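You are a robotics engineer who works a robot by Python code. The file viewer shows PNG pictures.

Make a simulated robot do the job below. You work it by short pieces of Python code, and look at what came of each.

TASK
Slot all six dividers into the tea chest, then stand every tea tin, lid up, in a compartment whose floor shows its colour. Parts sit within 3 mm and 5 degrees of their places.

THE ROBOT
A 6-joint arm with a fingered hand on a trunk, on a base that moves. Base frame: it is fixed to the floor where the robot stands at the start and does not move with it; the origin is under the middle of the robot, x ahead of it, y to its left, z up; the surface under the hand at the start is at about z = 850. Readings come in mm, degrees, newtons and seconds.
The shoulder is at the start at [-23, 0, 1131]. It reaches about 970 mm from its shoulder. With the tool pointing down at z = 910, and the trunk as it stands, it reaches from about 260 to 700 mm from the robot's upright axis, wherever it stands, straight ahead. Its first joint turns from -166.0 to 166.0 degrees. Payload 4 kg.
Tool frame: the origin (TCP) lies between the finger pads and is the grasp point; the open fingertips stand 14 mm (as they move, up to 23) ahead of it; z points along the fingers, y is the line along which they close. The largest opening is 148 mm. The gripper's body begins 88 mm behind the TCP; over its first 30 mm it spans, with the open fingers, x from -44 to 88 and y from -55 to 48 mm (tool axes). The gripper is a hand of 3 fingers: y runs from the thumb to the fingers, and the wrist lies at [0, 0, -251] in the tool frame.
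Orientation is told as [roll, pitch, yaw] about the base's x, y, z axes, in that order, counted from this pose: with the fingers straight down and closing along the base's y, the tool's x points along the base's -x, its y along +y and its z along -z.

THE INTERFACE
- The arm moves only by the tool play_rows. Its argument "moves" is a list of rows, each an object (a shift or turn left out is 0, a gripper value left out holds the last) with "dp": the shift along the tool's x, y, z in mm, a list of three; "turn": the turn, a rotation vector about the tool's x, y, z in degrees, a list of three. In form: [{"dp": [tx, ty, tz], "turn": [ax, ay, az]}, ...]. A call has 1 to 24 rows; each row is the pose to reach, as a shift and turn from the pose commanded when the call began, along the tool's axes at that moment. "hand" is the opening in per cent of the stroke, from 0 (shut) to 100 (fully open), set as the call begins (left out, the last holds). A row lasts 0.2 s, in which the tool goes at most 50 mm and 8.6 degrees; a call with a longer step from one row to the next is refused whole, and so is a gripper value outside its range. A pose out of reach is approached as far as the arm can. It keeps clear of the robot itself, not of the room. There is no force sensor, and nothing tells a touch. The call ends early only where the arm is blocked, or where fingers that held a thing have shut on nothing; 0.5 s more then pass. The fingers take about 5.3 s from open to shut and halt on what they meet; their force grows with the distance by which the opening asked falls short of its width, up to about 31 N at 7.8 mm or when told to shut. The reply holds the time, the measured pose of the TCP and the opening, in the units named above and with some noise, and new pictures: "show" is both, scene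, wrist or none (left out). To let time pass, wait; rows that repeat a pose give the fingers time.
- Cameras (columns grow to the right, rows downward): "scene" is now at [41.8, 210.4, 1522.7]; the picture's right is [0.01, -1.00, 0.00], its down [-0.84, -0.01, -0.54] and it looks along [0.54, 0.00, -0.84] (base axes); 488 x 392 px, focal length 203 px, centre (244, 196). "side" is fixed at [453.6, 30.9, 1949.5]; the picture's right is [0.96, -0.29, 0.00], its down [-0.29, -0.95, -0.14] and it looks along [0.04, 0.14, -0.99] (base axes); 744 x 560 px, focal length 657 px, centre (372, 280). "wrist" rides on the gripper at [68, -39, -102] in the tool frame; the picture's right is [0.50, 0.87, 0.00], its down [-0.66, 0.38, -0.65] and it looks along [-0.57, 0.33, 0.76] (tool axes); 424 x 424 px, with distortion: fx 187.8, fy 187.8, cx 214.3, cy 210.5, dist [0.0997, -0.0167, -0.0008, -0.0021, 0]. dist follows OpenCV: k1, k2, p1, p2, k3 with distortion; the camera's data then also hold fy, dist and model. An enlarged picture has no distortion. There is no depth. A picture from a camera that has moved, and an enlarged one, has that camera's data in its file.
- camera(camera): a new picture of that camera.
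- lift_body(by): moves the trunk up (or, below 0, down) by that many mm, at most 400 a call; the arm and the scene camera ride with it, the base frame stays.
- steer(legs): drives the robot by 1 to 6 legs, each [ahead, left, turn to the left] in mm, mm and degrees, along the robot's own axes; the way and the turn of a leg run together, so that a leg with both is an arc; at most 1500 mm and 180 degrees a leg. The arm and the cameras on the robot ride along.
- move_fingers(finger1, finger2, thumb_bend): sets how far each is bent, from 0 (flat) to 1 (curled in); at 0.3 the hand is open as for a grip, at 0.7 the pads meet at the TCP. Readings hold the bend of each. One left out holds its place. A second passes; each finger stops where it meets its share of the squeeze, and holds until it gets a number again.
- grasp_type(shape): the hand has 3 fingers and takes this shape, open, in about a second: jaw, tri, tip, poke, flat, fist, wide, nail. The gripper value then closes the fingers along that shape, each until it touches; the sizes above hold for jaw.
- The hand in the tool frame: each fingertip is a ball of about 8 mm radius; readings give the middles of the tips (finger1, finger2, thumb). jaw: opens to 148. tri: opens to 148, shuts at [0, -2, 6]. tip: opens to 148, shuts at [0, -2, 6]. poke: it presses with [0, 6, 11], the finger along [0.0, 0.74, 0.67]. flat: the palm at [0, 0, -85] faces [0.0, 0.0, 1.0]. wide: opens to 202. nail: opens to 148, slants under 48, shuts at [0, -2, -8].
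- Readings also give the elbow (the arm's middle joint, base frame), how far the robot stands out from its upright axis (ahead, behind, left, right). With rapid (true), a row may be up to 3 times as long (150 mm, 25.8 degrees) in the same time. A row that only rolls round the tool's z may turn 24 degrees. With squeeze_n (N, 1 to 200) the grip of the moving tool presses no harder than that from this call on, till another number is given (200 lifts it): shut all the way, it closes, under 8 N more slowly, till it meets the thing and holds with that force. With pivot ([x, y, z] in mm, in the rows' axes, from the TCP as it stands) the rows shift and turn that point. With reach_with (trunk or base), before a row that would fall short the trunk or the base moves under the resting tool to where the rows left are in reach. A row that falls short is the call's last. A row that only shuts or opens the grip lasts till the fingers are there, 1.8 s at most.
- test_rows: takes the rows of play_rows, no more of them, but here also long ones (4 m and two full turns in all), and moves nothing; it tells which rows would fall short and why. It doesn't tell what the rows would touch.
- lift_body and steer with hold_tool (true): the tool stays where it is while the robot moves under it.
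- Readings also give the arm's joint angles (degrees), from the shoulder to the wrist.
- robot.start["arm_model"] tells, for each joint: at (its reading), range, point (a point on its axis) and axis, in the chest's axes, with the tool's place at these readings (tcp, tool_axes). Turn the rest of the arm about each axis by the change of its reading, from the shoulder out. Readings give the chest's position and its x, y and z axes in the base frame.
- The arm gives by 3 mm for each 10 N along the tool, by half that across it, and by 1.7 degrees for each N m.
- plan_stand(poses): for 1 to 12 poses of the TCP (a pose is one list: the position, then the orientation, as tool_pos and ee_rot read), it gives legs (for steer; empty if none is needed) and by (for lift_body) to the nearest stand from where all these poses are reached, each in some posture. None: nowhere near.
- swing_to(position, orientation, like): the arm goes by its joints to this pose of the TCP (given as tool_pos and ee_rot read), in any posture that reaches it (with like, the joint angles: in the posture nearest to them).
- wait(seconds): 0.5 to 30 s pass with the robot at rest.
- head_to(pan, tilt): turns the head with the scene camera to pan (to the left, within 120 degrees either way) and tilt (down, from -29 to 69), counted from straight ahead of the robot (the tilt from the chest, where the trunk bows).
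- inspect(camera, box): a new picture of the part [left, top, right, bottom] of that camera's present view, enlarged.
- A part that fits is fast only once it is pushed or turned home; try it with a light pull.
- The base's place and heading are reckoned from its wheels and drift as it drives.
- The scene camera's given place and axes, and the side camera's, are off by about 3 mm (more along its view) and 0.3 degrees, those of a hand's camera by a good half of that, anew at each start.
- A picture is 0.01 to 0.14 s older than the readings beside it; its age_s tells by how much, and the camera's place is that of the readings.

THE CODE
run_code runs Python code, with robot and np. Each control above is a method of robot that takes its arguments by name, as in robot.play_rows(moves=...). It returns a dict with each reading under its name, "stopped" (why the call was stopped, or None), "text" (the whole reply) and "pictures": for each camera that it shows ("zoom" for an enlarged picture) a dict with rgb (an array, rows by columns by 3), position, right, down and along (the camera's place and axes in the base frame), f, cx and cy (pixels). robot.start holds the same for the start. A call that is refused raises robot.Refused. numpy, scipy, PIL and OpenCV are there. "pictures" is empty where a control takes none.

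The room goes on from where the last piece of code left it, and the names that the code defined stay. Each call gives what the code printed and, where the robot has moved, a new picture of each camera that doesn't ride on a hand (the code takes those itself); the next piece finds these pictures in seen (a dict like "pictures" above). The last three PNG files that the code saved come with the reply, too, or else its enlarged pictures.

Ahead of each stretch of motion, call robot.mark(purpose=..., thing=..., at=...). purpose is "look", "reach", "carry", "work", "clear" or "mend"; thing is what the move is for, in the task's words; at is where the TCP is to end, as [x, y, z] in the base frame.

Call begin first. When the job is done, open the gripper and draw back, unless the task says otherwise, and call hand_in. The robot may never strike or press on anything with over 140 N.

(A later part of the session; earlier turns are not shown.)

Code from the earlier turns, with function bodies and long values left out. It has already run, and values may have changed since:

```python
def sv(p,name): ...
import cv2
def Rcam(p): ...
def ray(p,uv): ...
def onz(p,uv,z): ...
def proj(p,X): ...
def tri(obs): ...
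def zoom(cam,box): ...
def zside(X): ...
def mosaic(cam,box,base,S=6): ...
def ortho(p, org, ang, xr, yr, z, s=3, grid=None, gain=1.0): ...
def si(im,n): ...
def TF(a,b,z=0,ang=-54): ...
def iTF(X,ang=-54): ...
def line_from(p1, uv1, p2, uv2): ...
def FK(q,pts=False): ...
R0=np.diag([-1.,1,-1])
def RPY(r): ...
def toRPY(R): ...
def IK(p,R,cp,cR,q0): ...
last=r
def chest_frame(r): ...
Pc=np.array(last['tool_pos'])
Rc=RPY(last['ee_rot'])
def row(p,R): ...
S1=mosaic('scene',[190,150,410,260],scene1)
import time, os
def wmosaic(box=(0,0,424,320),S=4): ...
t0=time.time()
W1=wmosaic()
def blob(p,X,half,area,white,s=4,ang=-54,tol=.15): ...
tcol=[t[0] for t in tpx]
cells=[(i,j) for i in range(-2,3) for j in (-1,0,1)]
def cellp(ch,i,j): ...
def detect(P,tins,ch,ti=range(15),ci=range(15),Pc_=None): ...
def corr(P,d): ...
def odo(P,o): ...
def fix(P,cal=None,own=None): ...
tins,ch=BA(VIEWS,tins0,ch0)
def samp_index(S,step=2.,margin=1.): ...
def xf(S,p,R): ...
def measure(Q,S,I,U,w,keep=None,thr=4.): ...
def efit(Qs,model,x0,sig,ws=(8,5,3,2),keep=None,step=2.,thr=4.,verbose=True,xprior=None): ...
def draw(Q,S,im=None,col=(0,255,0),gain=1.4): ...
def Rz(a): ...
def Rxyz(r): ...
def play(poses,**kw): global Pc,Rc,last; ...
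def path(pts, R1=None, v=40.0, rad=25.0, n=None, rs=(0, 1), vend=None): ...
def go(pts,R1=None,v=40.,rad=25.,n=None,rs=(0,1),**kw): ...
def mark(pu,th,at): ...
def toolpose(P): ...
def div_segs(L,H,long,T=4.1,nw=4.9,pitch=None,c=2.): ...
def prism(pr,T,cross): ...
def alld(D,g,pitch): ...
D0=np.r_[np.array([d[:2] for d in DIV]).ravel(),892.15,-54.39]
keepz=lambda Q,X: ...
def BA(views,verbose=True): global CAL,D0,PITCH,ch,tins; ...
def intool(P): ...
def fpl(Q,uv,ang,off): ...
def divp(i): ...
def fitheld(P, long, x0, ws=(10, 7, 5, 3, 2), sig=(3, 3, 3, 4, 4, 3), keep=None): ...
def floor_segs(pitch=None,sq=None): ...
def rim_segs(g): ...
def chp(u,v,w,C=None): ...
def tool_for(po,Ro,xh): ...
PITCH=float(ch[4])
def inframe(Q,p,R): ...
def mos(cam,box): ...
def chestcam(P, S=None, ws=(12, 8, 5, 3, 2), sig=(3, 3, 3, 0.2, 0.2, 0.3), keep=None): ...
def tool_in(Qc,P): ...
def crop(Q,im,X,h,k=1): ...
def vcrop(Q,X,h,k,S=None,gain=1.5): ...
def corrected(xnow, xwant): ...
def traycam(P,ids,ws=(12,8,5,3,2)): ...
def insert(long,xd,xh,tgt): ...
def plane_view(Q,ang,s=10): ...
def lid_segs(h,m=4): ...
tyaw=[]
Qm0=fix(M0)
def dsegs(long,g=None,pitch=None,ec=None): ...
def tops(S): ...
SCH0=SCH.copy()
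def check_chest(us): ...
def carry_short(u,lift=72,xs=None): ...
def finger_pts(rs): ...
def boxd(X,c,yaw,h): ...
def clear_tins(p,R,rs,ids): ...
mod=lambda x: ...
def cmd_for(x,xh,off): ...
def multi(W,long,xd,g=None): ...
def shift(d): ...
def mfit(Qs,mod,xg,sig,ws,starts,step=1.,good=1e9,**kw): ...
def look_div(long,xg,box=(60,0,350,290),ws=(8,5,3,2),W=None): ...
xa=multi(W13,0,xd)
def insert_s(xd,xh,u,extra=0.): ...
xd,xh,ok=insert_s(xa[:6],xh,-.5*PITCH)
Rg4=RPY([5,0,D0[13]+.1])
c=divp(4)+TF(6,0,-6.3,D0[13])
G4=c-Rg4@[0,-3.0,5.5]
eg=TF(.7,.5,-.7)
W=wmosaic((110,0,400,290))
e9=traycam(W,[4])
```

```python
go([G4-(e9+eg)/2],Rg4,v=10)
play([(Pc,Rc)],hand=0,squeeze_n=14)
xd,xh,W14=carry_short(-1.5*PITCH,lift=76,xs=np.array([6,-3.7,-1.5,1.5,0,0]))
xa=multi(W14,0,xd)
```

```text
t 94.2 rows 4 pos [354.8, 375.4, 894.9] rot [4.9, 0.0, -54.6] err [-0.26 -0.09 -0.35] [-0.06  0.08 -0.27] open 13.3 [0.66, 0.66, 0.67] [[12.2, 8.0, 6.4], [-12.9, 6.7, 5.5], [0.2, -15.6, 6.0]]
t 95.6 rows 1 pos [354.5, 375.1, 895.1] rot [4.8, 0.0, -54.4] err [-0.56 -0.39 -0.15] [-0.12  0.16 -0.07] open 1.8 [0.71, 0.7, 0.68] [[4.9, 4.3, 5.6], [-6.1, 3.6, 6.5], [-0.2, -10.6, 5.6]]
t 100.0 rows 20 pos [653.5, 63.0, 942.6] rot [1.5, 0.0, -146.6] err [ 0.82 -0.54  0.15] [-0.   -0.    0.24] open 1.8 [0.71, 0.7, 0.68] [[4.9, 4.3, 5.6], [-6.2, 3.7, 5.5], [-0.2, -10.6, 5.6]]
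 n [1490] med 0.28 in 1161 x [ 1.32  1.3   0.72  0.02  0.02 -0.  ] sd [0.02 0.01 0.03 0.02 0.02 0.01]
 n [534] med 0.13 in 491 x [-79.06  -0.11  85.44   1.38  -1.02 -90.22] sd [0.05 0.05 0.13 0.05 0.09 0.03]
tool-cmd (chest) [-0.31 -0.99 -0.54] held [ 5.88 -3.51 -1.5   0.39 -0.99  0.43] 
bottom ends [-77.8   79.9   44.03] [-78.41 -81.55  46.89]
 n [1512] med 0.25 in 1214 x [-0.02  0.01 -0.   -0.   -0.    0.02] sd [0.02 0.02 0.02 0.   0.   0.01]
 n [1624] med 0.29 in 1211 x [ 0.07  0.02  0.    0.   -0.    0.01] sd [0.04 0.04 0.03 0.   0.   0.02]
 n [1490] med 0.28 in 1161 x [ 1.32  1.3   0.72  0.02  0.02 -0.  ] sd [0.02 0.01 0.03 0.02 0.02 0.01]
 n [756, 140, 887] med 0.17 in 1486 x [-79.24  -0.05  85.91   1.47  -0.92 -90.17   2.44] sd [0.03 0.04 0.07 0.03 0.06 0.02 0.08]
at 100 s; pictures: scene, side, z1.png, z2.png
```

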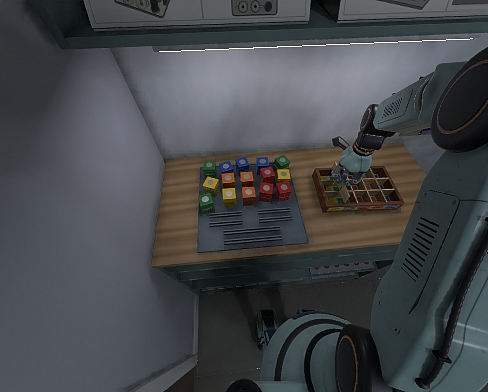

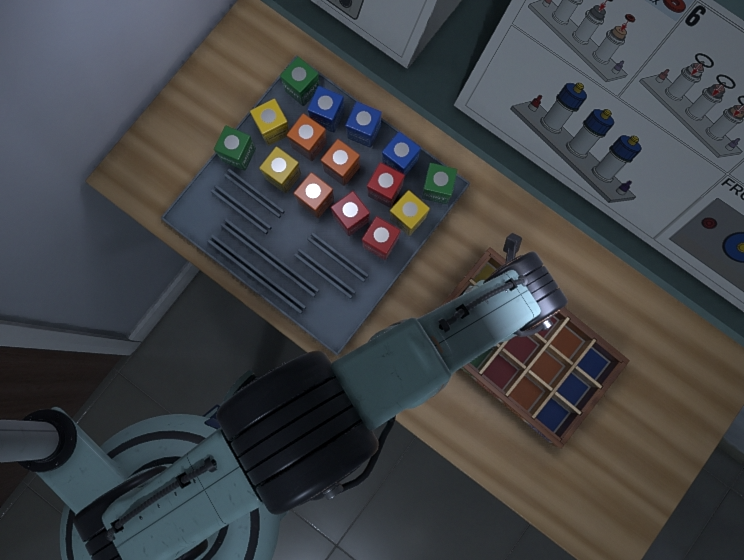

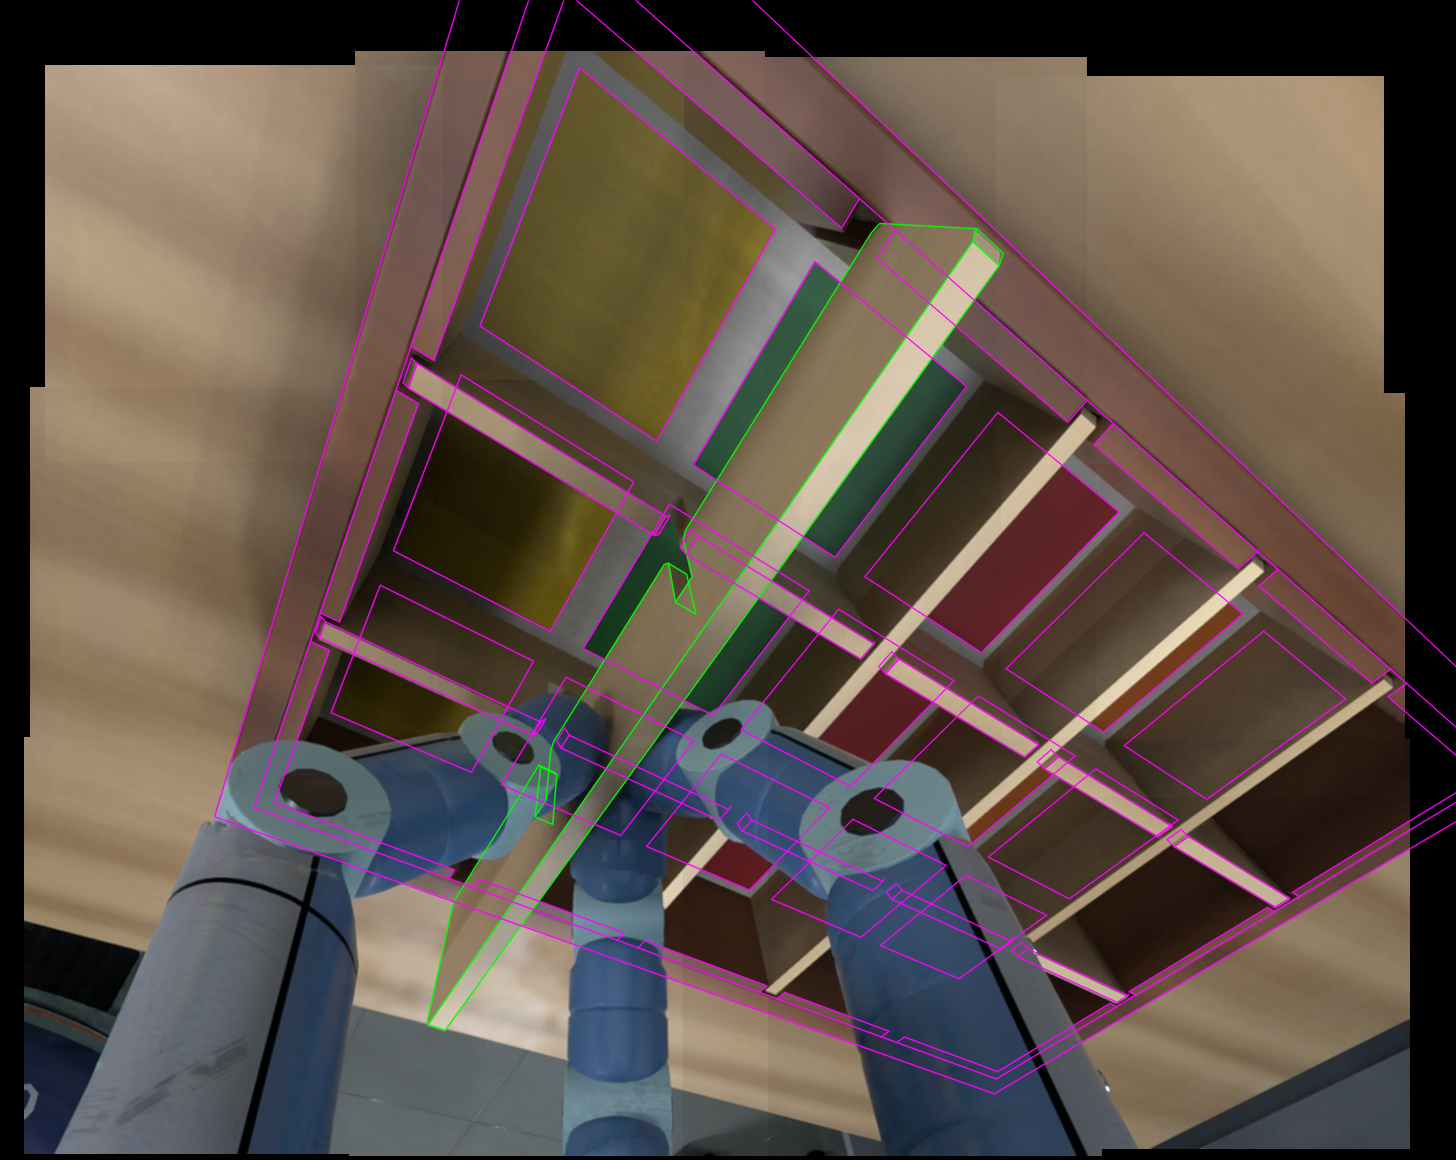

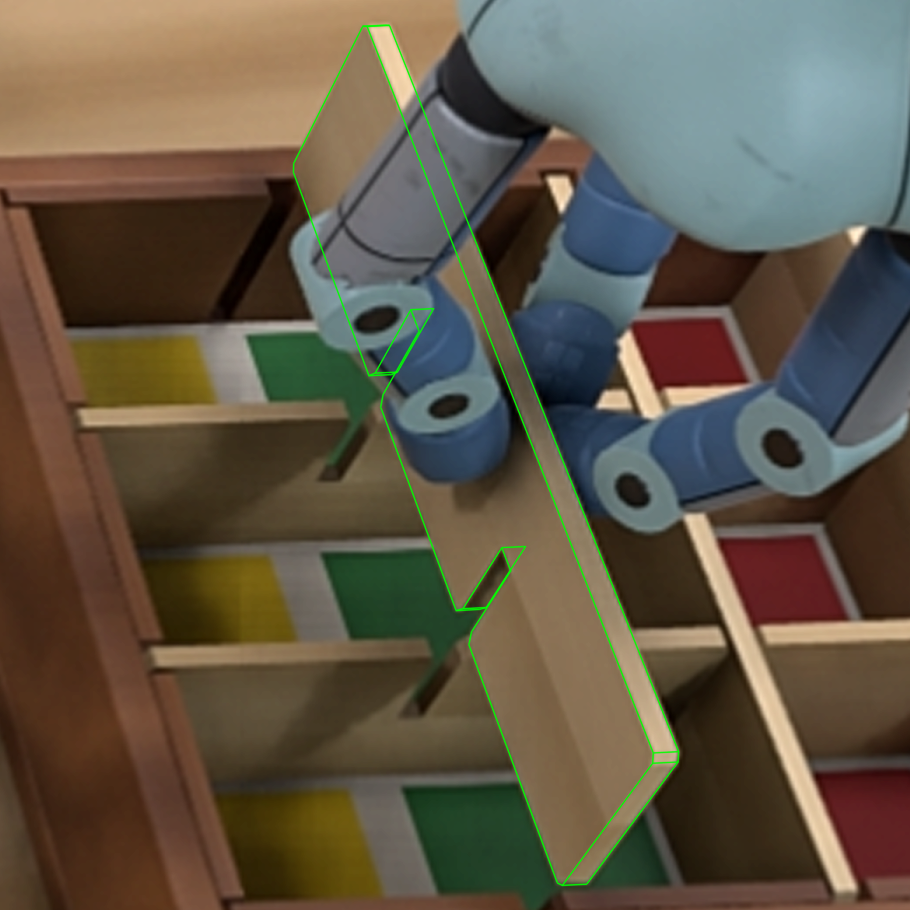

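```python
xd,xh,ok=insert_s((xa[:6]+xd)/2,xh,-1.5*PITCH,extra=5.5);print(ok)
if ok: out,Qm,Qn=check_chest([1.5,.5,-.5,-1.5])
```

```text
t 100.7 rows 2 pos [654.0, 63.5, 937.6] rot [0.2, 1.0, -146.8] err [ 1.42 -0.4  -0.29] [-0.08 -0.08 -0.13] open 1.8 [0.71, 0.7, 0.68] [[4.9, 4.3, 5.6], [-6.2, 3.7, 5.5], [-0.2, -10.6, 5.6]]
 n [1130] med 0.33 in 843 x [1.11 1.94 1.2  0.04 0.04 0.03] sd [0.02 0.02 0.03 0.03 0.02 0.01]
 n [540] med 0.13 in 495 x [-78.91  -0.25  81.03  -0.11  -0.07 -90.26] sd [0.04 0.05 0.12 0.04 0.08 0.03]
tool-cmd (chest) [ 0.13 -1.26 -0.47] held [ 5.92 -3.48 -1.38  0.39 -1.06  0.47] 
bottom ends [-78.61  80.43  40.93] [-79.35 -81.03  41.14]
t 101.7 rows 3 pos [653.4, 63.5, 931.5] rot [0.2, 1.0, -146.8] err [ 0.83 -0.8  -0.39] [-0.08 -0.08 -0.13] open 1.8 [0.71, 0.7, 0.68] [[4.9, 4.3, 5.6], [-6.2, 3.7, 5.5], [-0.2, -10.6, 5.6]]
 n [1129] med 0.36 in 832 x [0.54 1.12 0.59 0.13 0.15 0.11] sd [0.02 0.02 0.03 0.03 0.02 0.01]
 n [542] med 0.13 in 495 x [-79.45   0.09  75.34  -0.07  -0.07 -90.19] sd [0.04 0.05 0.11 0.04 0.08 0.03]
tool-cmd (chest) [-0.05 -1.13 -0.2 ] held [ 5.92 -3.49 -1.41  0.34 -1.07  0.43] 
bottom ends [-79.23  80.78  35.25] [-79.77 -80.69  35.43]
t 103.6 rows 8 pos [653.1, 63.9, 905.2] rot [0.2, 1.0, -146.8] err [ 0.59 -0.39 -0.33] [-0.08 -0.08 -0.13] open 1.8 [0.71, 0.7, 0.68] [[4.9, 4.3, 5.6], [-6.2, 3.7, 5.5], [0.5, -10.2, 6.4]]
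 n [954] med 0.36 in 654 x [ 0.68  1.34  0.46  0.06 -0.01 -0.03] sd [0.02 0.02 0.03 0.02 0.03 0.01]
 n [502] med 0.23 in 445 x [-79.63  -0.26  48.35   0.15   0.83 -89.6 ] sd [0.08 0.08 0.22 0.07 0.13 0.05]
tool-cmd (chest) [-0.32 -1.08 -0.71] held [ 5.58 -3.39 -1.31  0.11 -0.15 -0.14] 
bottom ends [-80.09  81.05   9.53] [-78.97 -80.4    7.18]
t 105.8 rows 6 pos [653.5, 63.4, 926.6] rot [0.2, 1.0, -146.8] err [ 0.99 -0.89  1.07] [-0.08 -0.08 -0.13] open 15.3 [0.66, 0.65, 0.66] [[12.9, 8.3, 6.5], [-14.1, 8.1, 5.8], [0.0, -16.3, 5.6]]
True
 n [1584] med 0.27 in 1202 x [-0.03 -0.14  0.   -0.   -0.    0.06] sd [0.02 0.02 0.02 0.   0.   0.01]
 n [1558] med 0.27 in 1142 x [-0.08 -0.2   0.    0.    0.    0.06] sd [0.04 0.04 0.02 0.   0.   0.02]
 n [345, 442] med 0.12 in 695 x [-0.35 26.09 40.18  0.01 -0.03 -0.  ] sd [0.07 0.04 0.1  0.11 0.06 0.02]
 n [393, 552] med 0.13 in 877 x [ -0.55 -26.02  40.01   0.01  -0.04  -0.  ] sd [0.06 0.03 0.09 0.11 0.06 0.02]
 n [338, 342] med 0.12 in 668 x [ 79.23  -0.04  39.84   0.03  -0.01 -90.06] sd [0.03 0.11 0.07 0.17 0.09 0.03]
 n [338, 248] med 0.08 in 553 x [ 25.95   0.1   39.81   0.01   0.03 -90.04] sd [0.03 0.11 0.11 0.11 0.15 0.04]
 n [155, 262] med 0.10 in 361 x [-26.93   0.02  39.7    0.    -0.03 -90.06] sd [0.07 0.1  0.14 0.1  0.15 0.07]
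 n [75, 255] med 0.13 in 245 x [-79.54   0.19  39.22   0.    -0.   -89.97] sd [0.1  0.28 0.2  0.1  0.19 0.11]
at 106 s; pictures: scene, side, z1.png, z2.png
```

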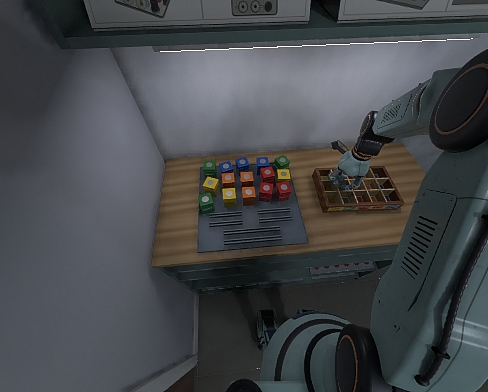

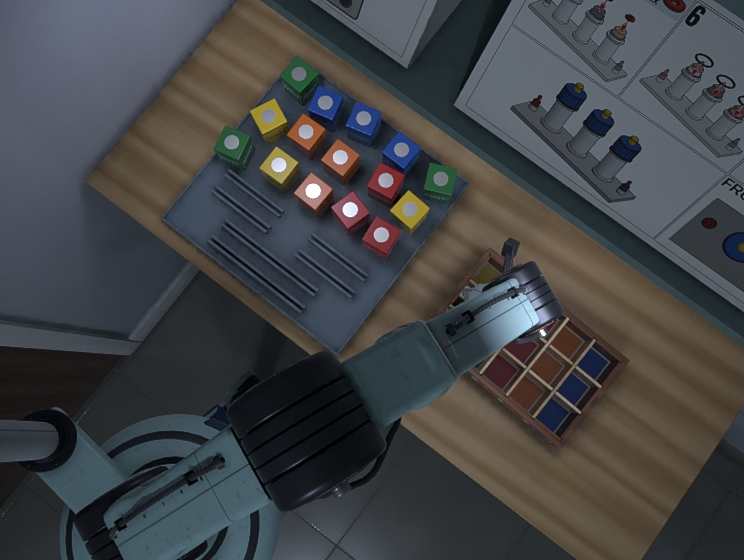

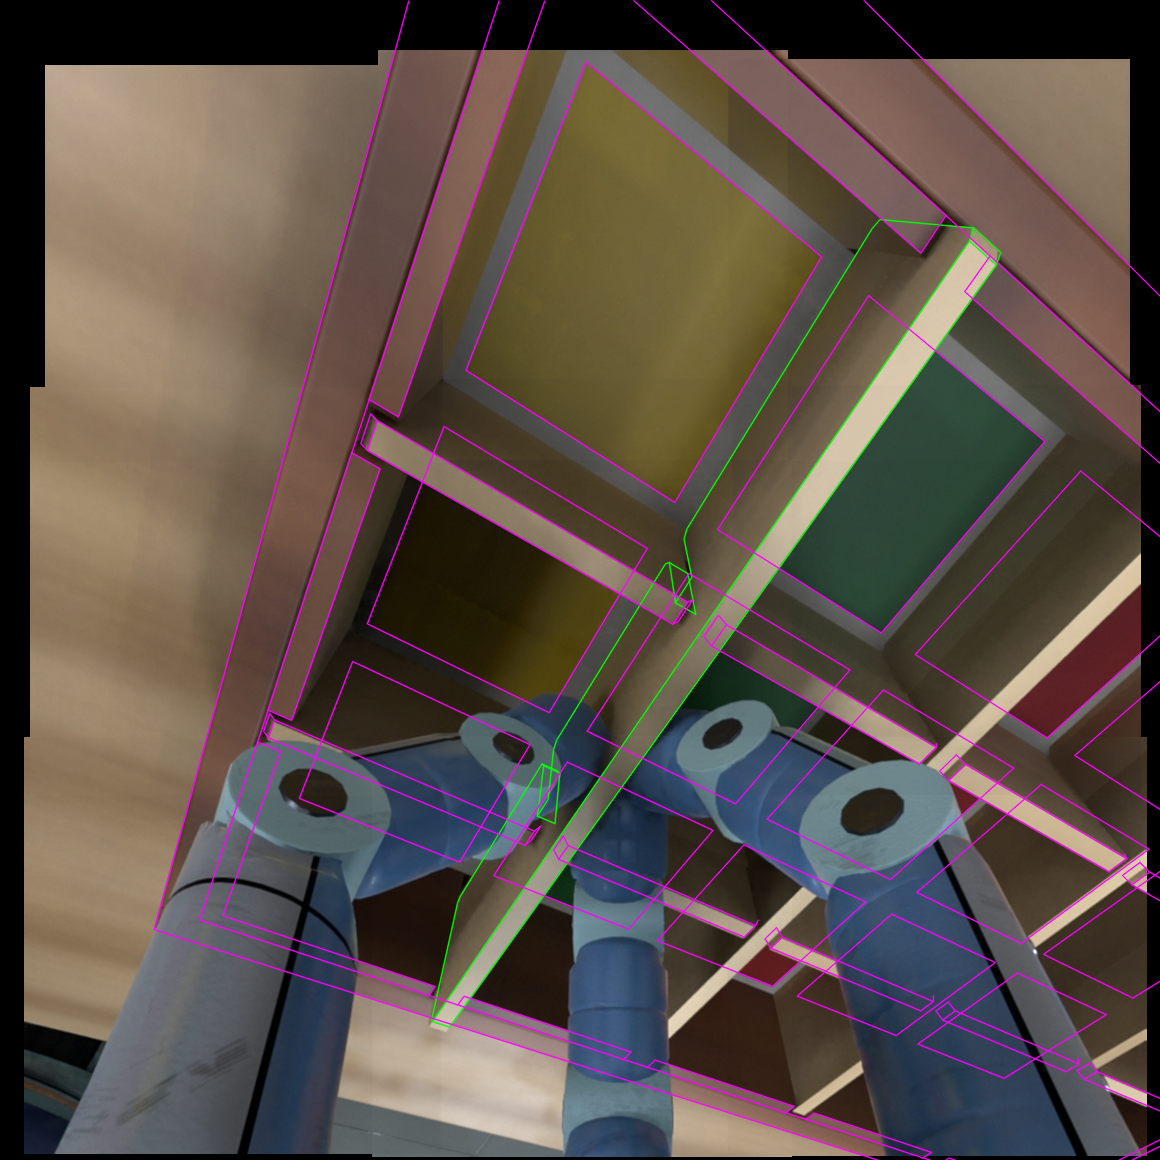

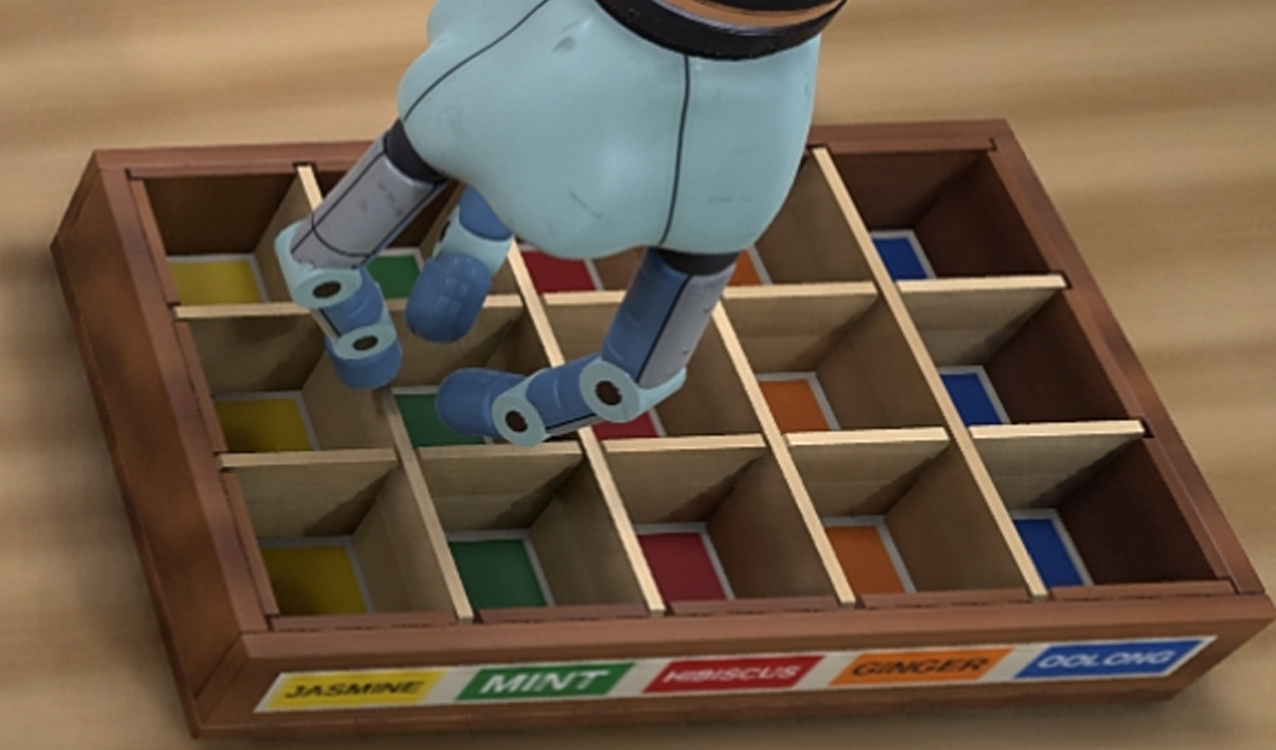

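```python
ch[:3]=chp(-.03,-.15,0);ch[3]+=.06
PLACED=out
SCH=np.concatenate([SCH0]+[tops(xf(dsegs(i<2),np.r_[x[:2],39.8],Rz(x[5]))) for i,x in enumerate(PLACED)])
print('wall',iTF(onz(fix(S1),(20,41),850)),iTF(onz(fix(S1),(400,19),850)))
def tin_segs(g,m=4.):
    hl,hb,H,rd=g;S=[];up=[0,0,1]
    a=np.radians(np.arange(0,361,15));c=np.c_[rd*np.cos(a),rd*np.sin(a),0*a]
    for i in range(24): S.append((c[i],c[i+1],up,up))
    for i in range(4):
        R=Rz(90*i);n=R@[1,0,0]
        S.append((R@[hl,-hl+m,-1.],R@[hl,hl-m,-1.],up,up))
        S.append((R@[hb,-hb+m,-H],R@[hb,hb-m,-H],n,n))
    return np.array(S,float)
c=divp(4);Q=inframe(fix(W),c,np.eye(3))
# W is the wrist view taken over the last divider
Q=inframe(Q,np.array([.55,-.43,1.11]),Rxyz([.06,.04,.08]));Q['position']=Q['position']+c
def face_view(Q,c,yaw,d,s=10):
    A,B=np.meshgrid(np.arange(-30,30,1/s),np.arange(5,-70,-1/s));X=c+np.stack([A,A*0-d,B],-1)@Rz(yaw).T
    uv=proj(Q,X.reshape(-1,3)).reshape(*A.shape,2).astype(np.float32);im=(cv2.remap(Q['rgb'],uv[...,0],uv[...,1],cv2.INTER_CUBIC)*1.7).clip(0,255).astype(np.uint8)
    for k in range(0,750,50): cv2.line(im,(0,k),(12,k),(0,255,255));cv2.putText(im,str(5-k//10),(14,k+4),0,.4,(0,255,255))
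    for k in range(0,600,50): cv2.line(im,(k,738),(k,750),(0,255,255));cv2.putText(im,str(k//10-30),(k-8,732),0,.4,(0,255,255))
    return im
si(np.hstack([face_view(fix(W1),tins[12],tyaw[12],22.7),face_view(Q,tins[10],tyaw[10],22.7),face_view(fix(S1),tins[11],tyaw[11],22.7)]),'z1.png')
si(np.hstack([ortho(Q,tins[10],tyaw[10],(-30,30),(-30,30),tins[10][2],10,5,1.5),ortho(Qm0,tins[12],tyaw[12],(-30,30),(-30,30),tins[10][2],10,5,1.2)]),'z2.png')
for k in range(15):
    o=[j for j in range(15) if j!=k];rowc=[]
    for q in (0,-90,90):
        R=RPY([0,0,tyaw[k]+q]);rowc.append([clear_tins(tins[k]-R@[0,dy,-1],R,[39]*3,o).min() for dy in (0,5)])
    print(k,tcol[k],iTF(tins[k])[:2],round(tyaw[k]+54),np.array(rowc).ravel())
```

```text
wall [-230.89  817.23  850.  ] [ 55.79 812.73 850.  ]
0 g [-150.96  702.49] -4 [  4.61  -0.12  12.72  11.28  -9.74 -13.35]
1 b [-86.   689.54] 14 [-11.96 -15.5   -5.01  -9.03 -11.57 -10.6 ]
2 b [-19.61 706.1 ] 14 [-1.25 -1.32 -4.6  -9.    0.92  1.96]
3 b [ 61.58 700.89] -1 [-12.62 -15.5  -12.04 -11.17  -2.31  -6.61]
4 g [141.39 700.11] 23 [ 2.7  -1.07  8.51  4.45 -4.23 -2.28]
5 y [-146.11  615.24] -24 [-8.15 -6.73 -2.07 -5.17  2.17  2.16]
6 o [-80.65 631.11] 2 [ -2.32  -6.6   -7.97  -9.74 -10.74 -11.06]
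7 o [ -9.8  630.58] 0 [-2.33 -6.6  -2.33 -6.6   0.51  0.55]
8 r [ 72.23 644.34] 9 [  5.11   0.81  -6.16 -11.02  -9.79 -11.41]
9 y [131.9  629.55] -4 [-11.21 -15.18 -12.72 -15.5   -4.96  -5.86]
10 g [-165.62  544.06] 13 [ 1.89  4.56 -2.38  0.27 11.79  7.13]
11 y [-81.18 560.28] 0 [ 1.46  1.32  1.13  1.05 -2.31 -6.59]
12 o [-10.34 559.75] -1 [ -2.26  -3.35  -2.3   -6.59  -9.74 -13.36]
13 r [ 55.93 571.19] -16 [-9.19 -8.15 -5.53 -7.39 -5.96 -9.74]
14 r [120.39 568.44] 6 [-10.26  -8.41  -9.19 -10.5    4.26  -0.05]
at 106 s; pictures: z1.png, z2.png
```

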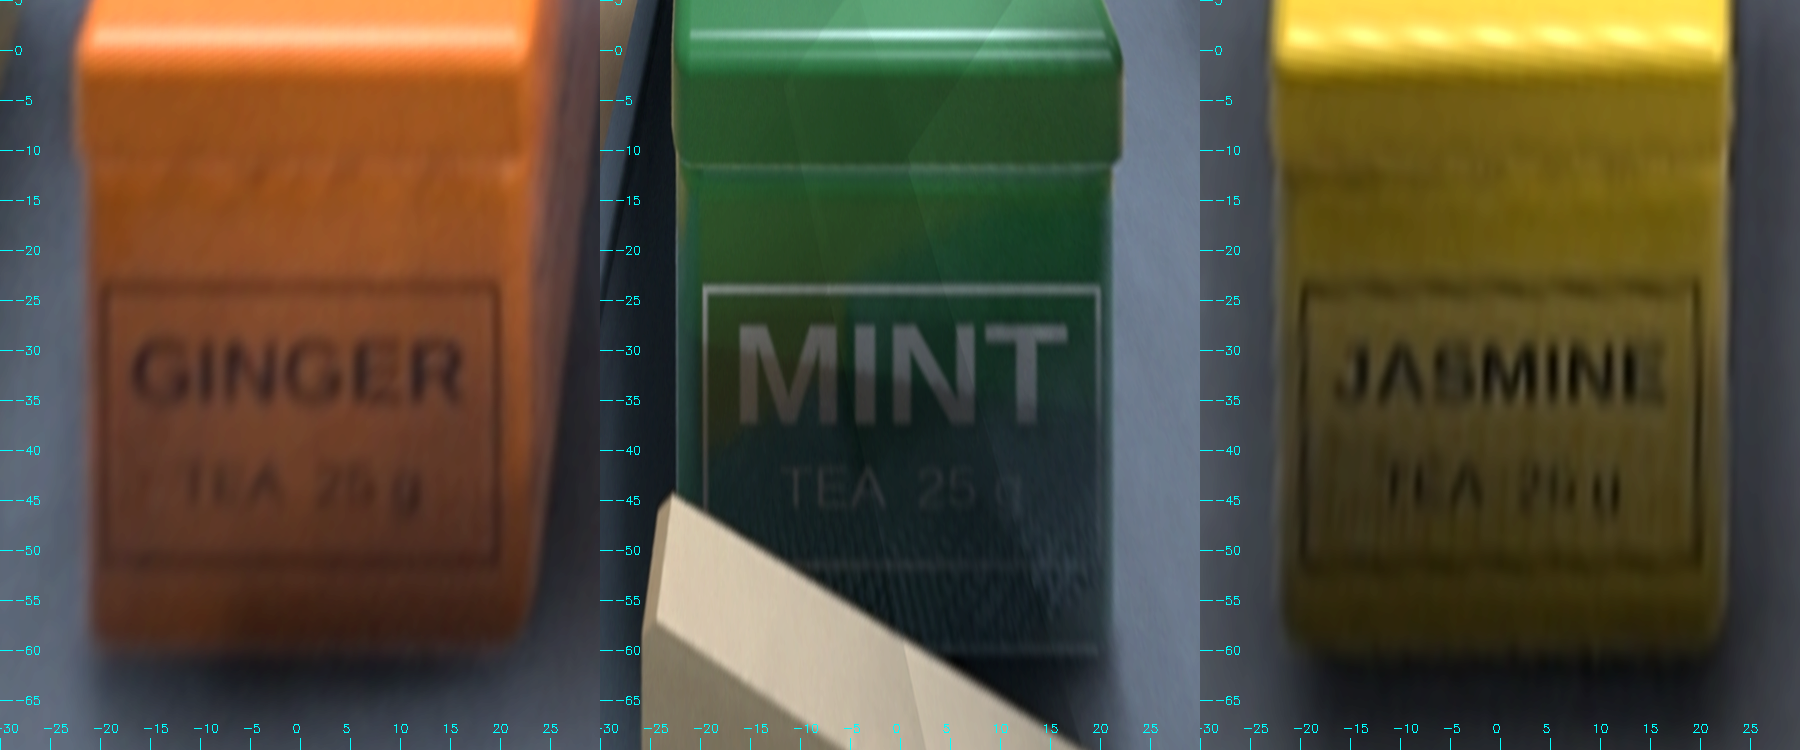

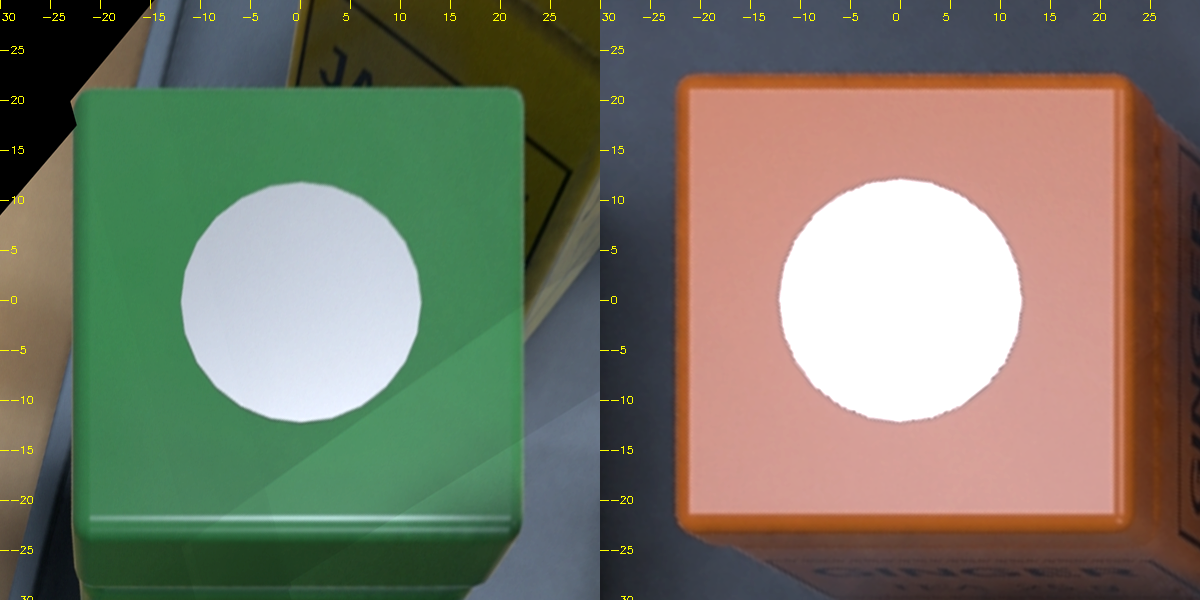

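```python
DY=5.;ZT=-1.5   # tin's lid centre in the tool frame
colu={'y':-2,'g':-1,'r':0,'o':1,'b':2}
QS=(-90,0,90);PS=(-180,-90,0,90)
PC_={(k,q):clear_tins(tins[k]-RPY([0,0,tyaw[k]+q])@[0,DY,ZT],RPY([0,0,tyaw[k]+q]),[39]*3,range(15)) for k in range(15) for q in QS}
def place_clear(q,di,dj,r=39):
    R=RPY([0,0,q]);F=finger_pts([r]*3);F[:,:3]=(F[:,:3]-[0,DY,ZT])@R.T
    return boxd(F,np.array([di*PITCH,dj*PITCH,-31]),0,[23,23,31]).min()
NB={q:[(di,dj) for di in (-1,0,1) for dj in (-1,0,1) if (di,dj)!=(0,0) and place_clear(q,di,dj)<2.5] for q in PS}
print(NB,place_clear(0,1,1),place_clear(0,0,1))
def search(done,filled,yaw0,beam=3000):
    B=[(0,frozenset(done),frozenset(filled),yaw0,[])]
    for step in range(15-len(done)):
        N={}
        for c,T,F,y,seq in B:
            rem=[j for j in range(15) if j not in T]
            for k in rem:
                for q in QS:
                    cl=min([PC_[k,q][j] for j in rem if j!=k]+[20])
                    if cl<1.9: continue
                    yk=tyaw[k]+q
                    for j in (-1,0,1):
                        cell=(colu[tcol[k]],j)
                        if cell in F: continue
                        for p in PS:
                            yp=ch[3]+p
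                            if abs(yp-yk)>120 or abs(yk-y)>125: continue
                            drop=any((cell[0]+a,j+b) in F for a,b in NB[p])
                            cc=c+drop*400+abs(yk-y)+abs(yp-yk)+max(0,5-cl)*25+(60 if p==-180 else 0)
                            key=(T|{k},F|{cell},p)
                            if key not in N or cc<N[key][0]: N[key]=(cc,key[0],key[1],yp,seq+[(k,q,cell,p,drop,round(float(cl),1))])
        def h(s):
            F=s[2];E=sum(1 for a in cells for b in ((a[0]+1,a[1]),(a[0],a[1]+1)) if b in cells and not(a in F and b in F));n=15-len(F)
            forced=[sum((a[0]+u,a[1]+v) in cells for u,v in ((1,0),(-1,0),(0,1),(0,-1))) for a in cells if a not in F and sum((a[0]+u,a[1]+v) in F for u,v in ((1,0),(-1,0),(0,1),(0,-1)))>1]
            return s[0]+400*(len(forced)+max(0,np.ceil((E-n-sum(d-1 for d in forced))/3)))
        B=sorted(N.values(),key=h)[:beam]
    return B[0]
t0=time.time();best=search([],[],-147,beam=600);print(time.time()-t0,best[0])
for s in best[4]: print(tcol[s[0]],s)
```

```text
{-180: [(-1, 0), (0, 1), (1, 0)], -90: [(-1, 0), (0, -1), (0, 1)], 0: [(-1, 0), (0, -1), (1, 0)], 90: [(0, -1), (0, 1), (1, 0)]} 2.7182092686162966 10.286691404433366
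Traceback (most recent call last):
  File "code51", line 37, in <module>
    t0=time.time();best=search([],[],-147,beam=600);print(time.time()-t0,best[0])
                        ~~~~~~^^^^^^^^^^^^^^^^^^^^^
  File "code51", line 36, in search
    return B[0]
           ~^^^
IndexError: list index out of range
at 106 s; pictures: none, as the robot has not moved
```

```python
QS=(-90,0,90,180)
def mkpc(r=39):
    return {(k,q):clear_tins(tins[k]-RPY([0,0,tyaw[k]+q])@[0,DY,ZT],RPY([0,0,tyaw[k]+q]),[r]*3,range(15)) for k in range(15) for q in QS}
PC_=mkpc()
cp,cR=chest_frame(last)
for k in range(15):
    j7=IK(tins[k],RPY([0,0,tyaw[k]]),cp,cR,[0,30,0,90,0,55,10])[0][6]
    print(k,tcol[k],'j7 %.0f'%j7,' | '.join('%d: '%q+','.join('%d(%.1f)'%(j,PC_[k,q][j]) for j in range(15) if j!=k and PC_[k,q][j]<3) for q in QS))
```

```text
0 g j7 30 -90:  | 0: 1(-0.1),5(1.9) | 90: 1(-13.4) | 180: 1(-2.5)
1 b j7 8 -90: 0(-9.0),6(-6.0) | 0: 0(-6.7),2(-1.5),6(-15.9) | 90: 2(-9.0),6(-11.1) | 180: 2(-1.7)
2 b j7 2 -90: 1(-9.0) | 0: 1(-1.5),7(-1.4) | 90: 7(1.7) | 180: 1(-1.7)
3 b j7 9 -90: 2(0.9),8(-11.2) | 0: 4(2.6),8(-16.0) | 90: 4(-1.0),8(-6.6) | 180: 
4 g j7 -23 -90:  | 0: 9(-1.2) | 90: 9(-2.5) | 180: 
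5 y j7 55 -90: 6(1.7),10(-5.2) | 0: 6(-6.8),10(-3.8) | 90: 6(2.2) | 180: 11(2.9)
6 o j7 22 -90: 1(-6.6),5(-10.1),11(0.8) | 0: 7(1.1),11(-7.0) | 90: 1(-11.1),7(-7.0),11(0.2) | 180: 1(-16.0),5(-4.9),7(0.0)
7 o j7 17 -90: 6(-7.0),12(0.8) | 0: 6(1.1),12(-7.0) | 90: 2(1.9),12(0.3) | 180: 2(-1.2),6(-0.0)
8 r j7 -1 -90: 3(-11.0),9(2.6) | 0: 13(0.7) | 90: 3(-8.7),9(-11.4),13(0.6) | 180: 3(-16.0),9(-9.9)
9 y j7 6 -90: 4(2.2),8(-16.0),14(-5.5) | 0: 8(-7.6),14(-15.2) | 90: 4(2.3),14(-5.9) | 180: 4(-10.3),8(-1.4)
10 g j7 24 -90: 5(-0.0) | 0:  | 90:  | 180: 
11 y j7 28 -90: 6(0.8) | 0: 12(1.1) | 90: 6(0.2),12(-7.0) | 180: 6(-7.0),12(0.0)
12 o j7 22 -90: 7(0.8),11(-7.0) | 0: 11(1.1),13(-3.6) | 90: 7(0.3),13(-13.4) | 180: 7(-7.0),11(0.0)
13 r j7 27 -90: 12(-7.4) | 0: 14(-8.7) | 90: 8(-2.3),14(-10.2) | 180: 8(-4.1),12(-6.1),14(2.0)
14 r j7 -3 -90: 9(-8.7),13(-10.5) | 0: 13(-8.7) | 90: 9(-0.0) | 180: 9(-13.1),13(1.6)
at 106 s; pictures: none, as the robot has not moved
```

```python
J7=[IK(tins[k],RPY([0,0,tyaw[k]]),cp,cR,[0,30,0,90,0,55,10])[0][6] for k in range(15)]
D4=((1,0),(-1,0),(0,1),(0,-1))
from functools import lru_cache
@lru_cache(None)
def mindrops(F):
    if len(F)==15: return 0
    return min((sum((a[0]+u,a[1]+v) in F for u,v in D4)>1)+mindrops(F|{a}) for a in cells if a not in F)
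def search(done,filled,yaw0,beam=1500,thr=0.5,first=None):
    B=[(0,frozenset(done),frozenset(filled),yaw0,[])]
    for step in range(15-len(done)):
        N={}
        for c,T,F,y,seq in B:
            rem=[j for j in range(15) if j not in T]
            for k in (rem if step or first is None else first):
                for q in QS:
                    if abs(J7[k]-q)>160: continue
                    cl=min([PC_[k,q][j] for j in rem if j!=k]+[20])
                    if cl<thr: continue
                    yk=tyaw[k]+q
                    for j in (-1,0,1):
                        cell=(colu[tcol[k]],j)
                        if cell in F: continue
                        for p in PS:
                            yp=ch[3]+p
                            if abs(yp-yk)>130 or abs(yk-y)>200: continue
                            drop=any((cell[0]+a,j+b) in F for a,b in NB[p])
                            cc=c+drop*400+abs(yk-y)+abs(yp-yk)+max(0,4-cl)**2*20+(60 if p==-180 else 0)
                            key=(T|{k},F|{cell},p)
                            if key not in N or cc<N[key][0]: N[key]=(cc,key[0],key[1],yp,seq+[(k,q,cell,p,drop,round(float(cl),1))])
        B=sorted(N.values(),key=lambda s:s[0]+400*mindrops(s[2])+150*(not s[1]&{6,7,11,12})+200*(not s[1]&{8,9,13,14}))[:beam]
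    return B[0]
t0=time.time();best=search([],[],-147,first=[4,10,0]);print(time.time()-t0,best[0])
for s in best[4]: print(tcol[s[0]],s)
```

```text
3.7726752758026123 2958.975375800319
g (0, -90, (-1, 1), -90, False, 11.0)
y (11, -90, (-2, 1), -90, False, 0.8)
o (12, -90, (1, -1), -90, False, 0.8)
r (13, -90, (0, -1), -90, False, 6.8)
g (4, -90, (-1, 0), 0, False, 4.3)
r (14, 0, (0, 1), 90, False, 5.7)
y (9, 90, (-2, -1), 90, False, 14.5)
o (7, 90, (1, 1), 90, False, 1.9)
b (2, 90, (2, 1), 90, False, 4.3)
g (10, 0, (-1, -1), 0, True, 4.2)
r (8, 0, (0, 0), 0, True, 14.7)
b (3, 0, (2, 0), 0, False, 20.0)
o (6, 0, (1, 0), 0, True, 8.2)
b (1, 0, (2, -1), 0, True, 20.0)
y (5, 0, (-2, 0), 0, True, 20.0)
at 106 s; pictures: none, as the robot has not moved
```

```python
def search(done,filled,yaw0,maxd=3,thr=0.5,first=None):
    @lru_cache(None)
    def picks(T):
        rem=[j for j in range(15) if j not in T];o=[]
        for k in rem:
            qs=[(q,float(min([PC_[k,q][j] for j in rem if j!=k]+[20]))) for q in QS if abs(J7[k]-q)<160]
            qs=[x for x in qs if x[1]>=thr]
            if qs: o.append((k,qs,T|{k}))
        return o
    @lru_cache(None)
    def places(F,col,nd):
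        o=[]
        for j in (-1,0,1):
            cell=(col,j)
            if cell in F: continue
            F2=F|{cell}
            for p in PS:
                drop=any((col+a,j+b) in F for a,b in NB[p])
                if nd+drop+mindrops(F2)<=maxd: o.append((cell,p,drop,F2))
        return o
    B=[(0,frozenset(done),frozenset(filled),yaw0,(),0)];cy=float(ch[3]);ty=[float(t) for t in tyaw]
    for step in range(15-len(done)):
        N={}
        for c,T,F,y,seq,nd in B:
            for k,qs,T2 in picks(T):
                if step==0 and first and k not in first: continue
                for cell,p,drop,F2 in places(F,colu[tcol[k]],nd):
                    for q,cl in qs:
                        yk=ty[k]+q;yp=cy+p;a,b=abs(yk-y),abs(yp-yk)
                        cc=c+drop*400+a+b+max(0,a-100)*2+max(0,b-100)*2+max(0,4-cl)**2*20+(60 if p==-180 else 0)
                        key=(T2,F2,p)
                        if key not in N or cc<N[key][0]: N[key]=(cc,T2,F2,yp,seq+((k,q,cell,p,drop,round(cl,1)),),nd+drop)
        B=list(N.values())
    return min(B,key=lambda s:s[0])
t0=time.time();best=search([],[],-147,first=[4,10,0]);print(time.time()-t0,best[0])
for s in best[4]: print(tcol[s[0]],s)
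```

```text
Traceback (most recent call last):
  File "code54", line 35, in <module>
    t0=time.time();best=search([],[],-147,first=[4,10,0]);print(time.time()-t0,best[0])
                        ~~~~~~^^^^^^^^^^^^^^^^^^^^^^^^^^^
  File "code54", line 34, in search
    return min(B,key=lambda s:s[0])
ValueError: min() iterable argument is empty
at 106 s; pictures: none, as the robot has not moved
```

```python
print(mindrops(frozenset()))
t0=time.time();best=search([],[],-147,maxd=4,first=[4,10,0]);print(time.time()-t0,best[0])
for s in best[4]: print(tcol[s[0]],s)
```

```text
3
1.197887897491455 3088.5194881543302
g (0, -90, (-1, 1), -90, False, 11.0)
y (11, -90, (-2, 1), -90, False, 0.8)
g (4, -90, (-1, 0), 0, False, 4.3)
o (6, 0, (1, 1), 0, False, 1.1)
g (10, 0, (-1, -1), 0, False, 4.2)
r (8, 0, (0, 0), 90, False, 0.7)
b (2, 90, (2, 1), 90, False, 1.7)
b (1, 0, (2, 0), 0, False, 20.0)
b (3, 0, (2, -1), 0, False, 20.0)
y (5, 0, (-2, -1), -90, False, 20.0)
o (12, -90, (1, -1), -90, False, 0.8)
r (13, -90, (0, -1), -90, True, 10.2)
o (7, -90, (1, 0), 0, True, 20.0)
r (14, 0, (0, 1), 0, True, 5.7)
y (9, 0, (-2, 0), 0, True, 20.0)
at 106 s; pictures: none, as the robot has not moved
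```

```python
k=4;Rk=RPY([0,0,tyaw[k]-90]);Gk=tins[k]-Rk@[0,DY,ZT];eg=TF(-.3,-.4,-.5)
mark('reach','green tea tin',Gk)
go([Pc+[0,0,32],Gk-eg+[0,0,42],Gk-eg+[0,0,23]],Rk,v=45,rad=[16,10],hand=42,n=9)
W15=wmosaic((40,20,390,290))
TG=np.array([22.4,21.9,60.3,12.])
ST=tin_segs(TG)
Q=intool(W15);mod=lambda x:xf(ST,x[:3],Rxyz(x[3:])@R0)
x=efit([Q],mod,[0,DY,ZT+23,0,0,0],np.array([2,2,2,.3,.3,1]),ws=(10,7,5,3,2),step=1.)
si(draw(Q,mod(x)),'z1.png')
```

```text
t 108.0 rows 9 pos [646.4, 299.4, 939.7] rot [0.4, 0.0, -120.7] err [ 0.7  -0.26  0.11] [-0.2  -0.34 -0.12] open 61.1 [0.54, 0.54, 0.53] [[32.7, 18.8, 6.5], [-33.0, 18.9, 6.0], [0.3, -38.9, 5.9]]
 n [261] med 0.31 in 165 x [ 1.06  5.13 21.23  1.3  -1.45 -0.38] sd [0.1  0.07 0.15 0.07 0.08 0.14]
at 108 s; pictures: scene, side, z1.png
```

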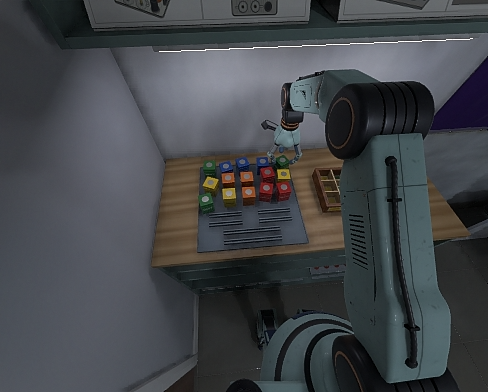

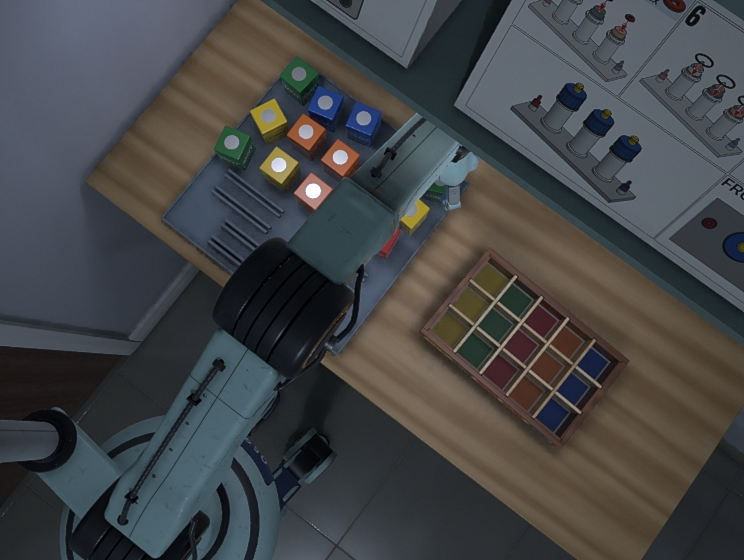

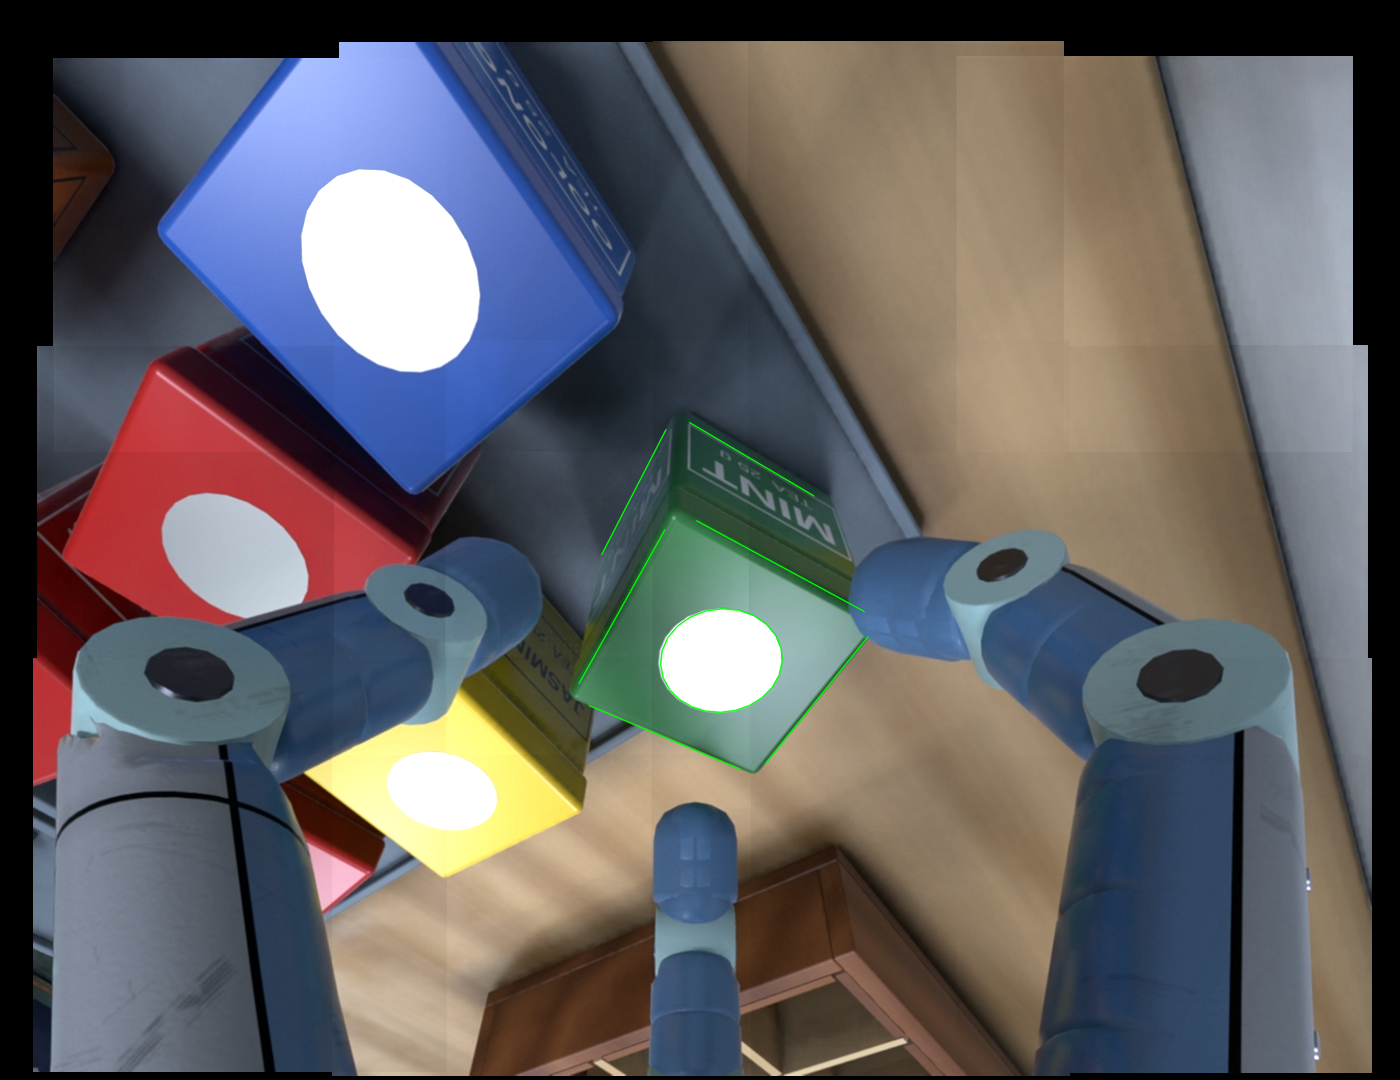

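```python
def disc_segs(rd=12.):
    a=np.radians(np.arange(0,361,15));c=np.c_[rd*np.cos(a),rd*np.sin(a),0*a];up=[0,0,1]
    return np.array([(c[i],c[i+1],up,up) for i in range(24)],float)
def tincam(P,k,ids,ws=(12,8,5,3,2)):
    c=tins[k];S=np.concatenate([xf(disc_segs(12.05),tins[j]-c,np.eye(3)) for j in ids]);Q=inframe(fix(P),c,np.eye(3))
    x=efit([Q],lambda x:xf(S,x[:3],Rxyz(x[3:])),np.zeros(6),np.array([2,2,1,.1,.1,.15]),ws=ws,step=1.,thr=8)
    Q=inframe(Q,x[:3],Rxyz(x[3:]));pt,Rt=tool_in(Q,P)
    print('tool-cmd (table)',iTF(pt+c-Pc),'tin in tool',Rt.T@-pt,toRPY(Rt));return pt+c-Pc,Q,S
e,Qt,S=tincam(W15,4,[4,3,8,9])
si(np.hstack([face_view(Qt,np.zeros(3),tyaw[4]+a,22.1) for a in (180,-90)]),'z1.png')
Q=intool(W15)
print('PIP',fpl(Q,(189,673),-90,10.5),fpl(Q,(1180,675),30,10.5),'DIP',fpl(Q,(429,600),-90,10),fpl(Q,(1001,565),30,10))
def tin_segs(g):
    rd,hl,d,xw,z0,z1,lw,hb=g;S=list(disc_segs(rd));up=[0,0,1]
    for i in range(4):
        R=Rz(90*i);n=R@[1,0,0];S.append((R@[hl,-19,-1.],R@[hl,19,-1.],-n,-n))
        for o in (-lw/2,lw/2):
            k=[[d,-xw-o,z0+o],[d,xw+o,z0+o],[d,xw+o,z1-o],[d,-xw-o,z1-o]]
            for m in range(4): S.append((R@k[m],R@k[(m+1)%4],n,n))
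    return np.array(S,float)
mod=lambda x:xf(tin_segs(x[:8]),np.zeros(3),Rz(x[8]))
g=efit([Qt],mod,[12,22.3,22.1,19.9,-24.6,-52.3,.75,22,tyaw[4]],np.array([.3,.5,.3,.5,1,1,.1,.1,1]),ws=(3,2,1.5),step=.7)
si(vcrop(Qt,[0,0,-25],220,3,mod(g)),'z2.png')
```

```text
n [284] med 0.12 in 272 x [ 0.87  0.57  0.34 -0.01  0.06  0.01] sd [0.03 0.04 0.08 0.06 0.06 0.03]
tool-cmd (table) [ 0.17 -1.24 -1.06] tin in tool [ 1.    4.79 20.96] [   0.29   -0.05 -120.88]
PIP [ 61.64 -43.94] [ 60.27 -43.11] DIP [ 46.24 -14.85] [ 52.62 -11.06]
 n [798] med 0.11 in 714 x [ 12.08  22.47  22.33  19.77 -23.99 -51.34   0.    22.   -30.14] sd [0.02 0.03 0.04 0.04 0.13 0.16 0.05 0.2  0.04]
at 108 s; pictures: z1.png, z2.png
```

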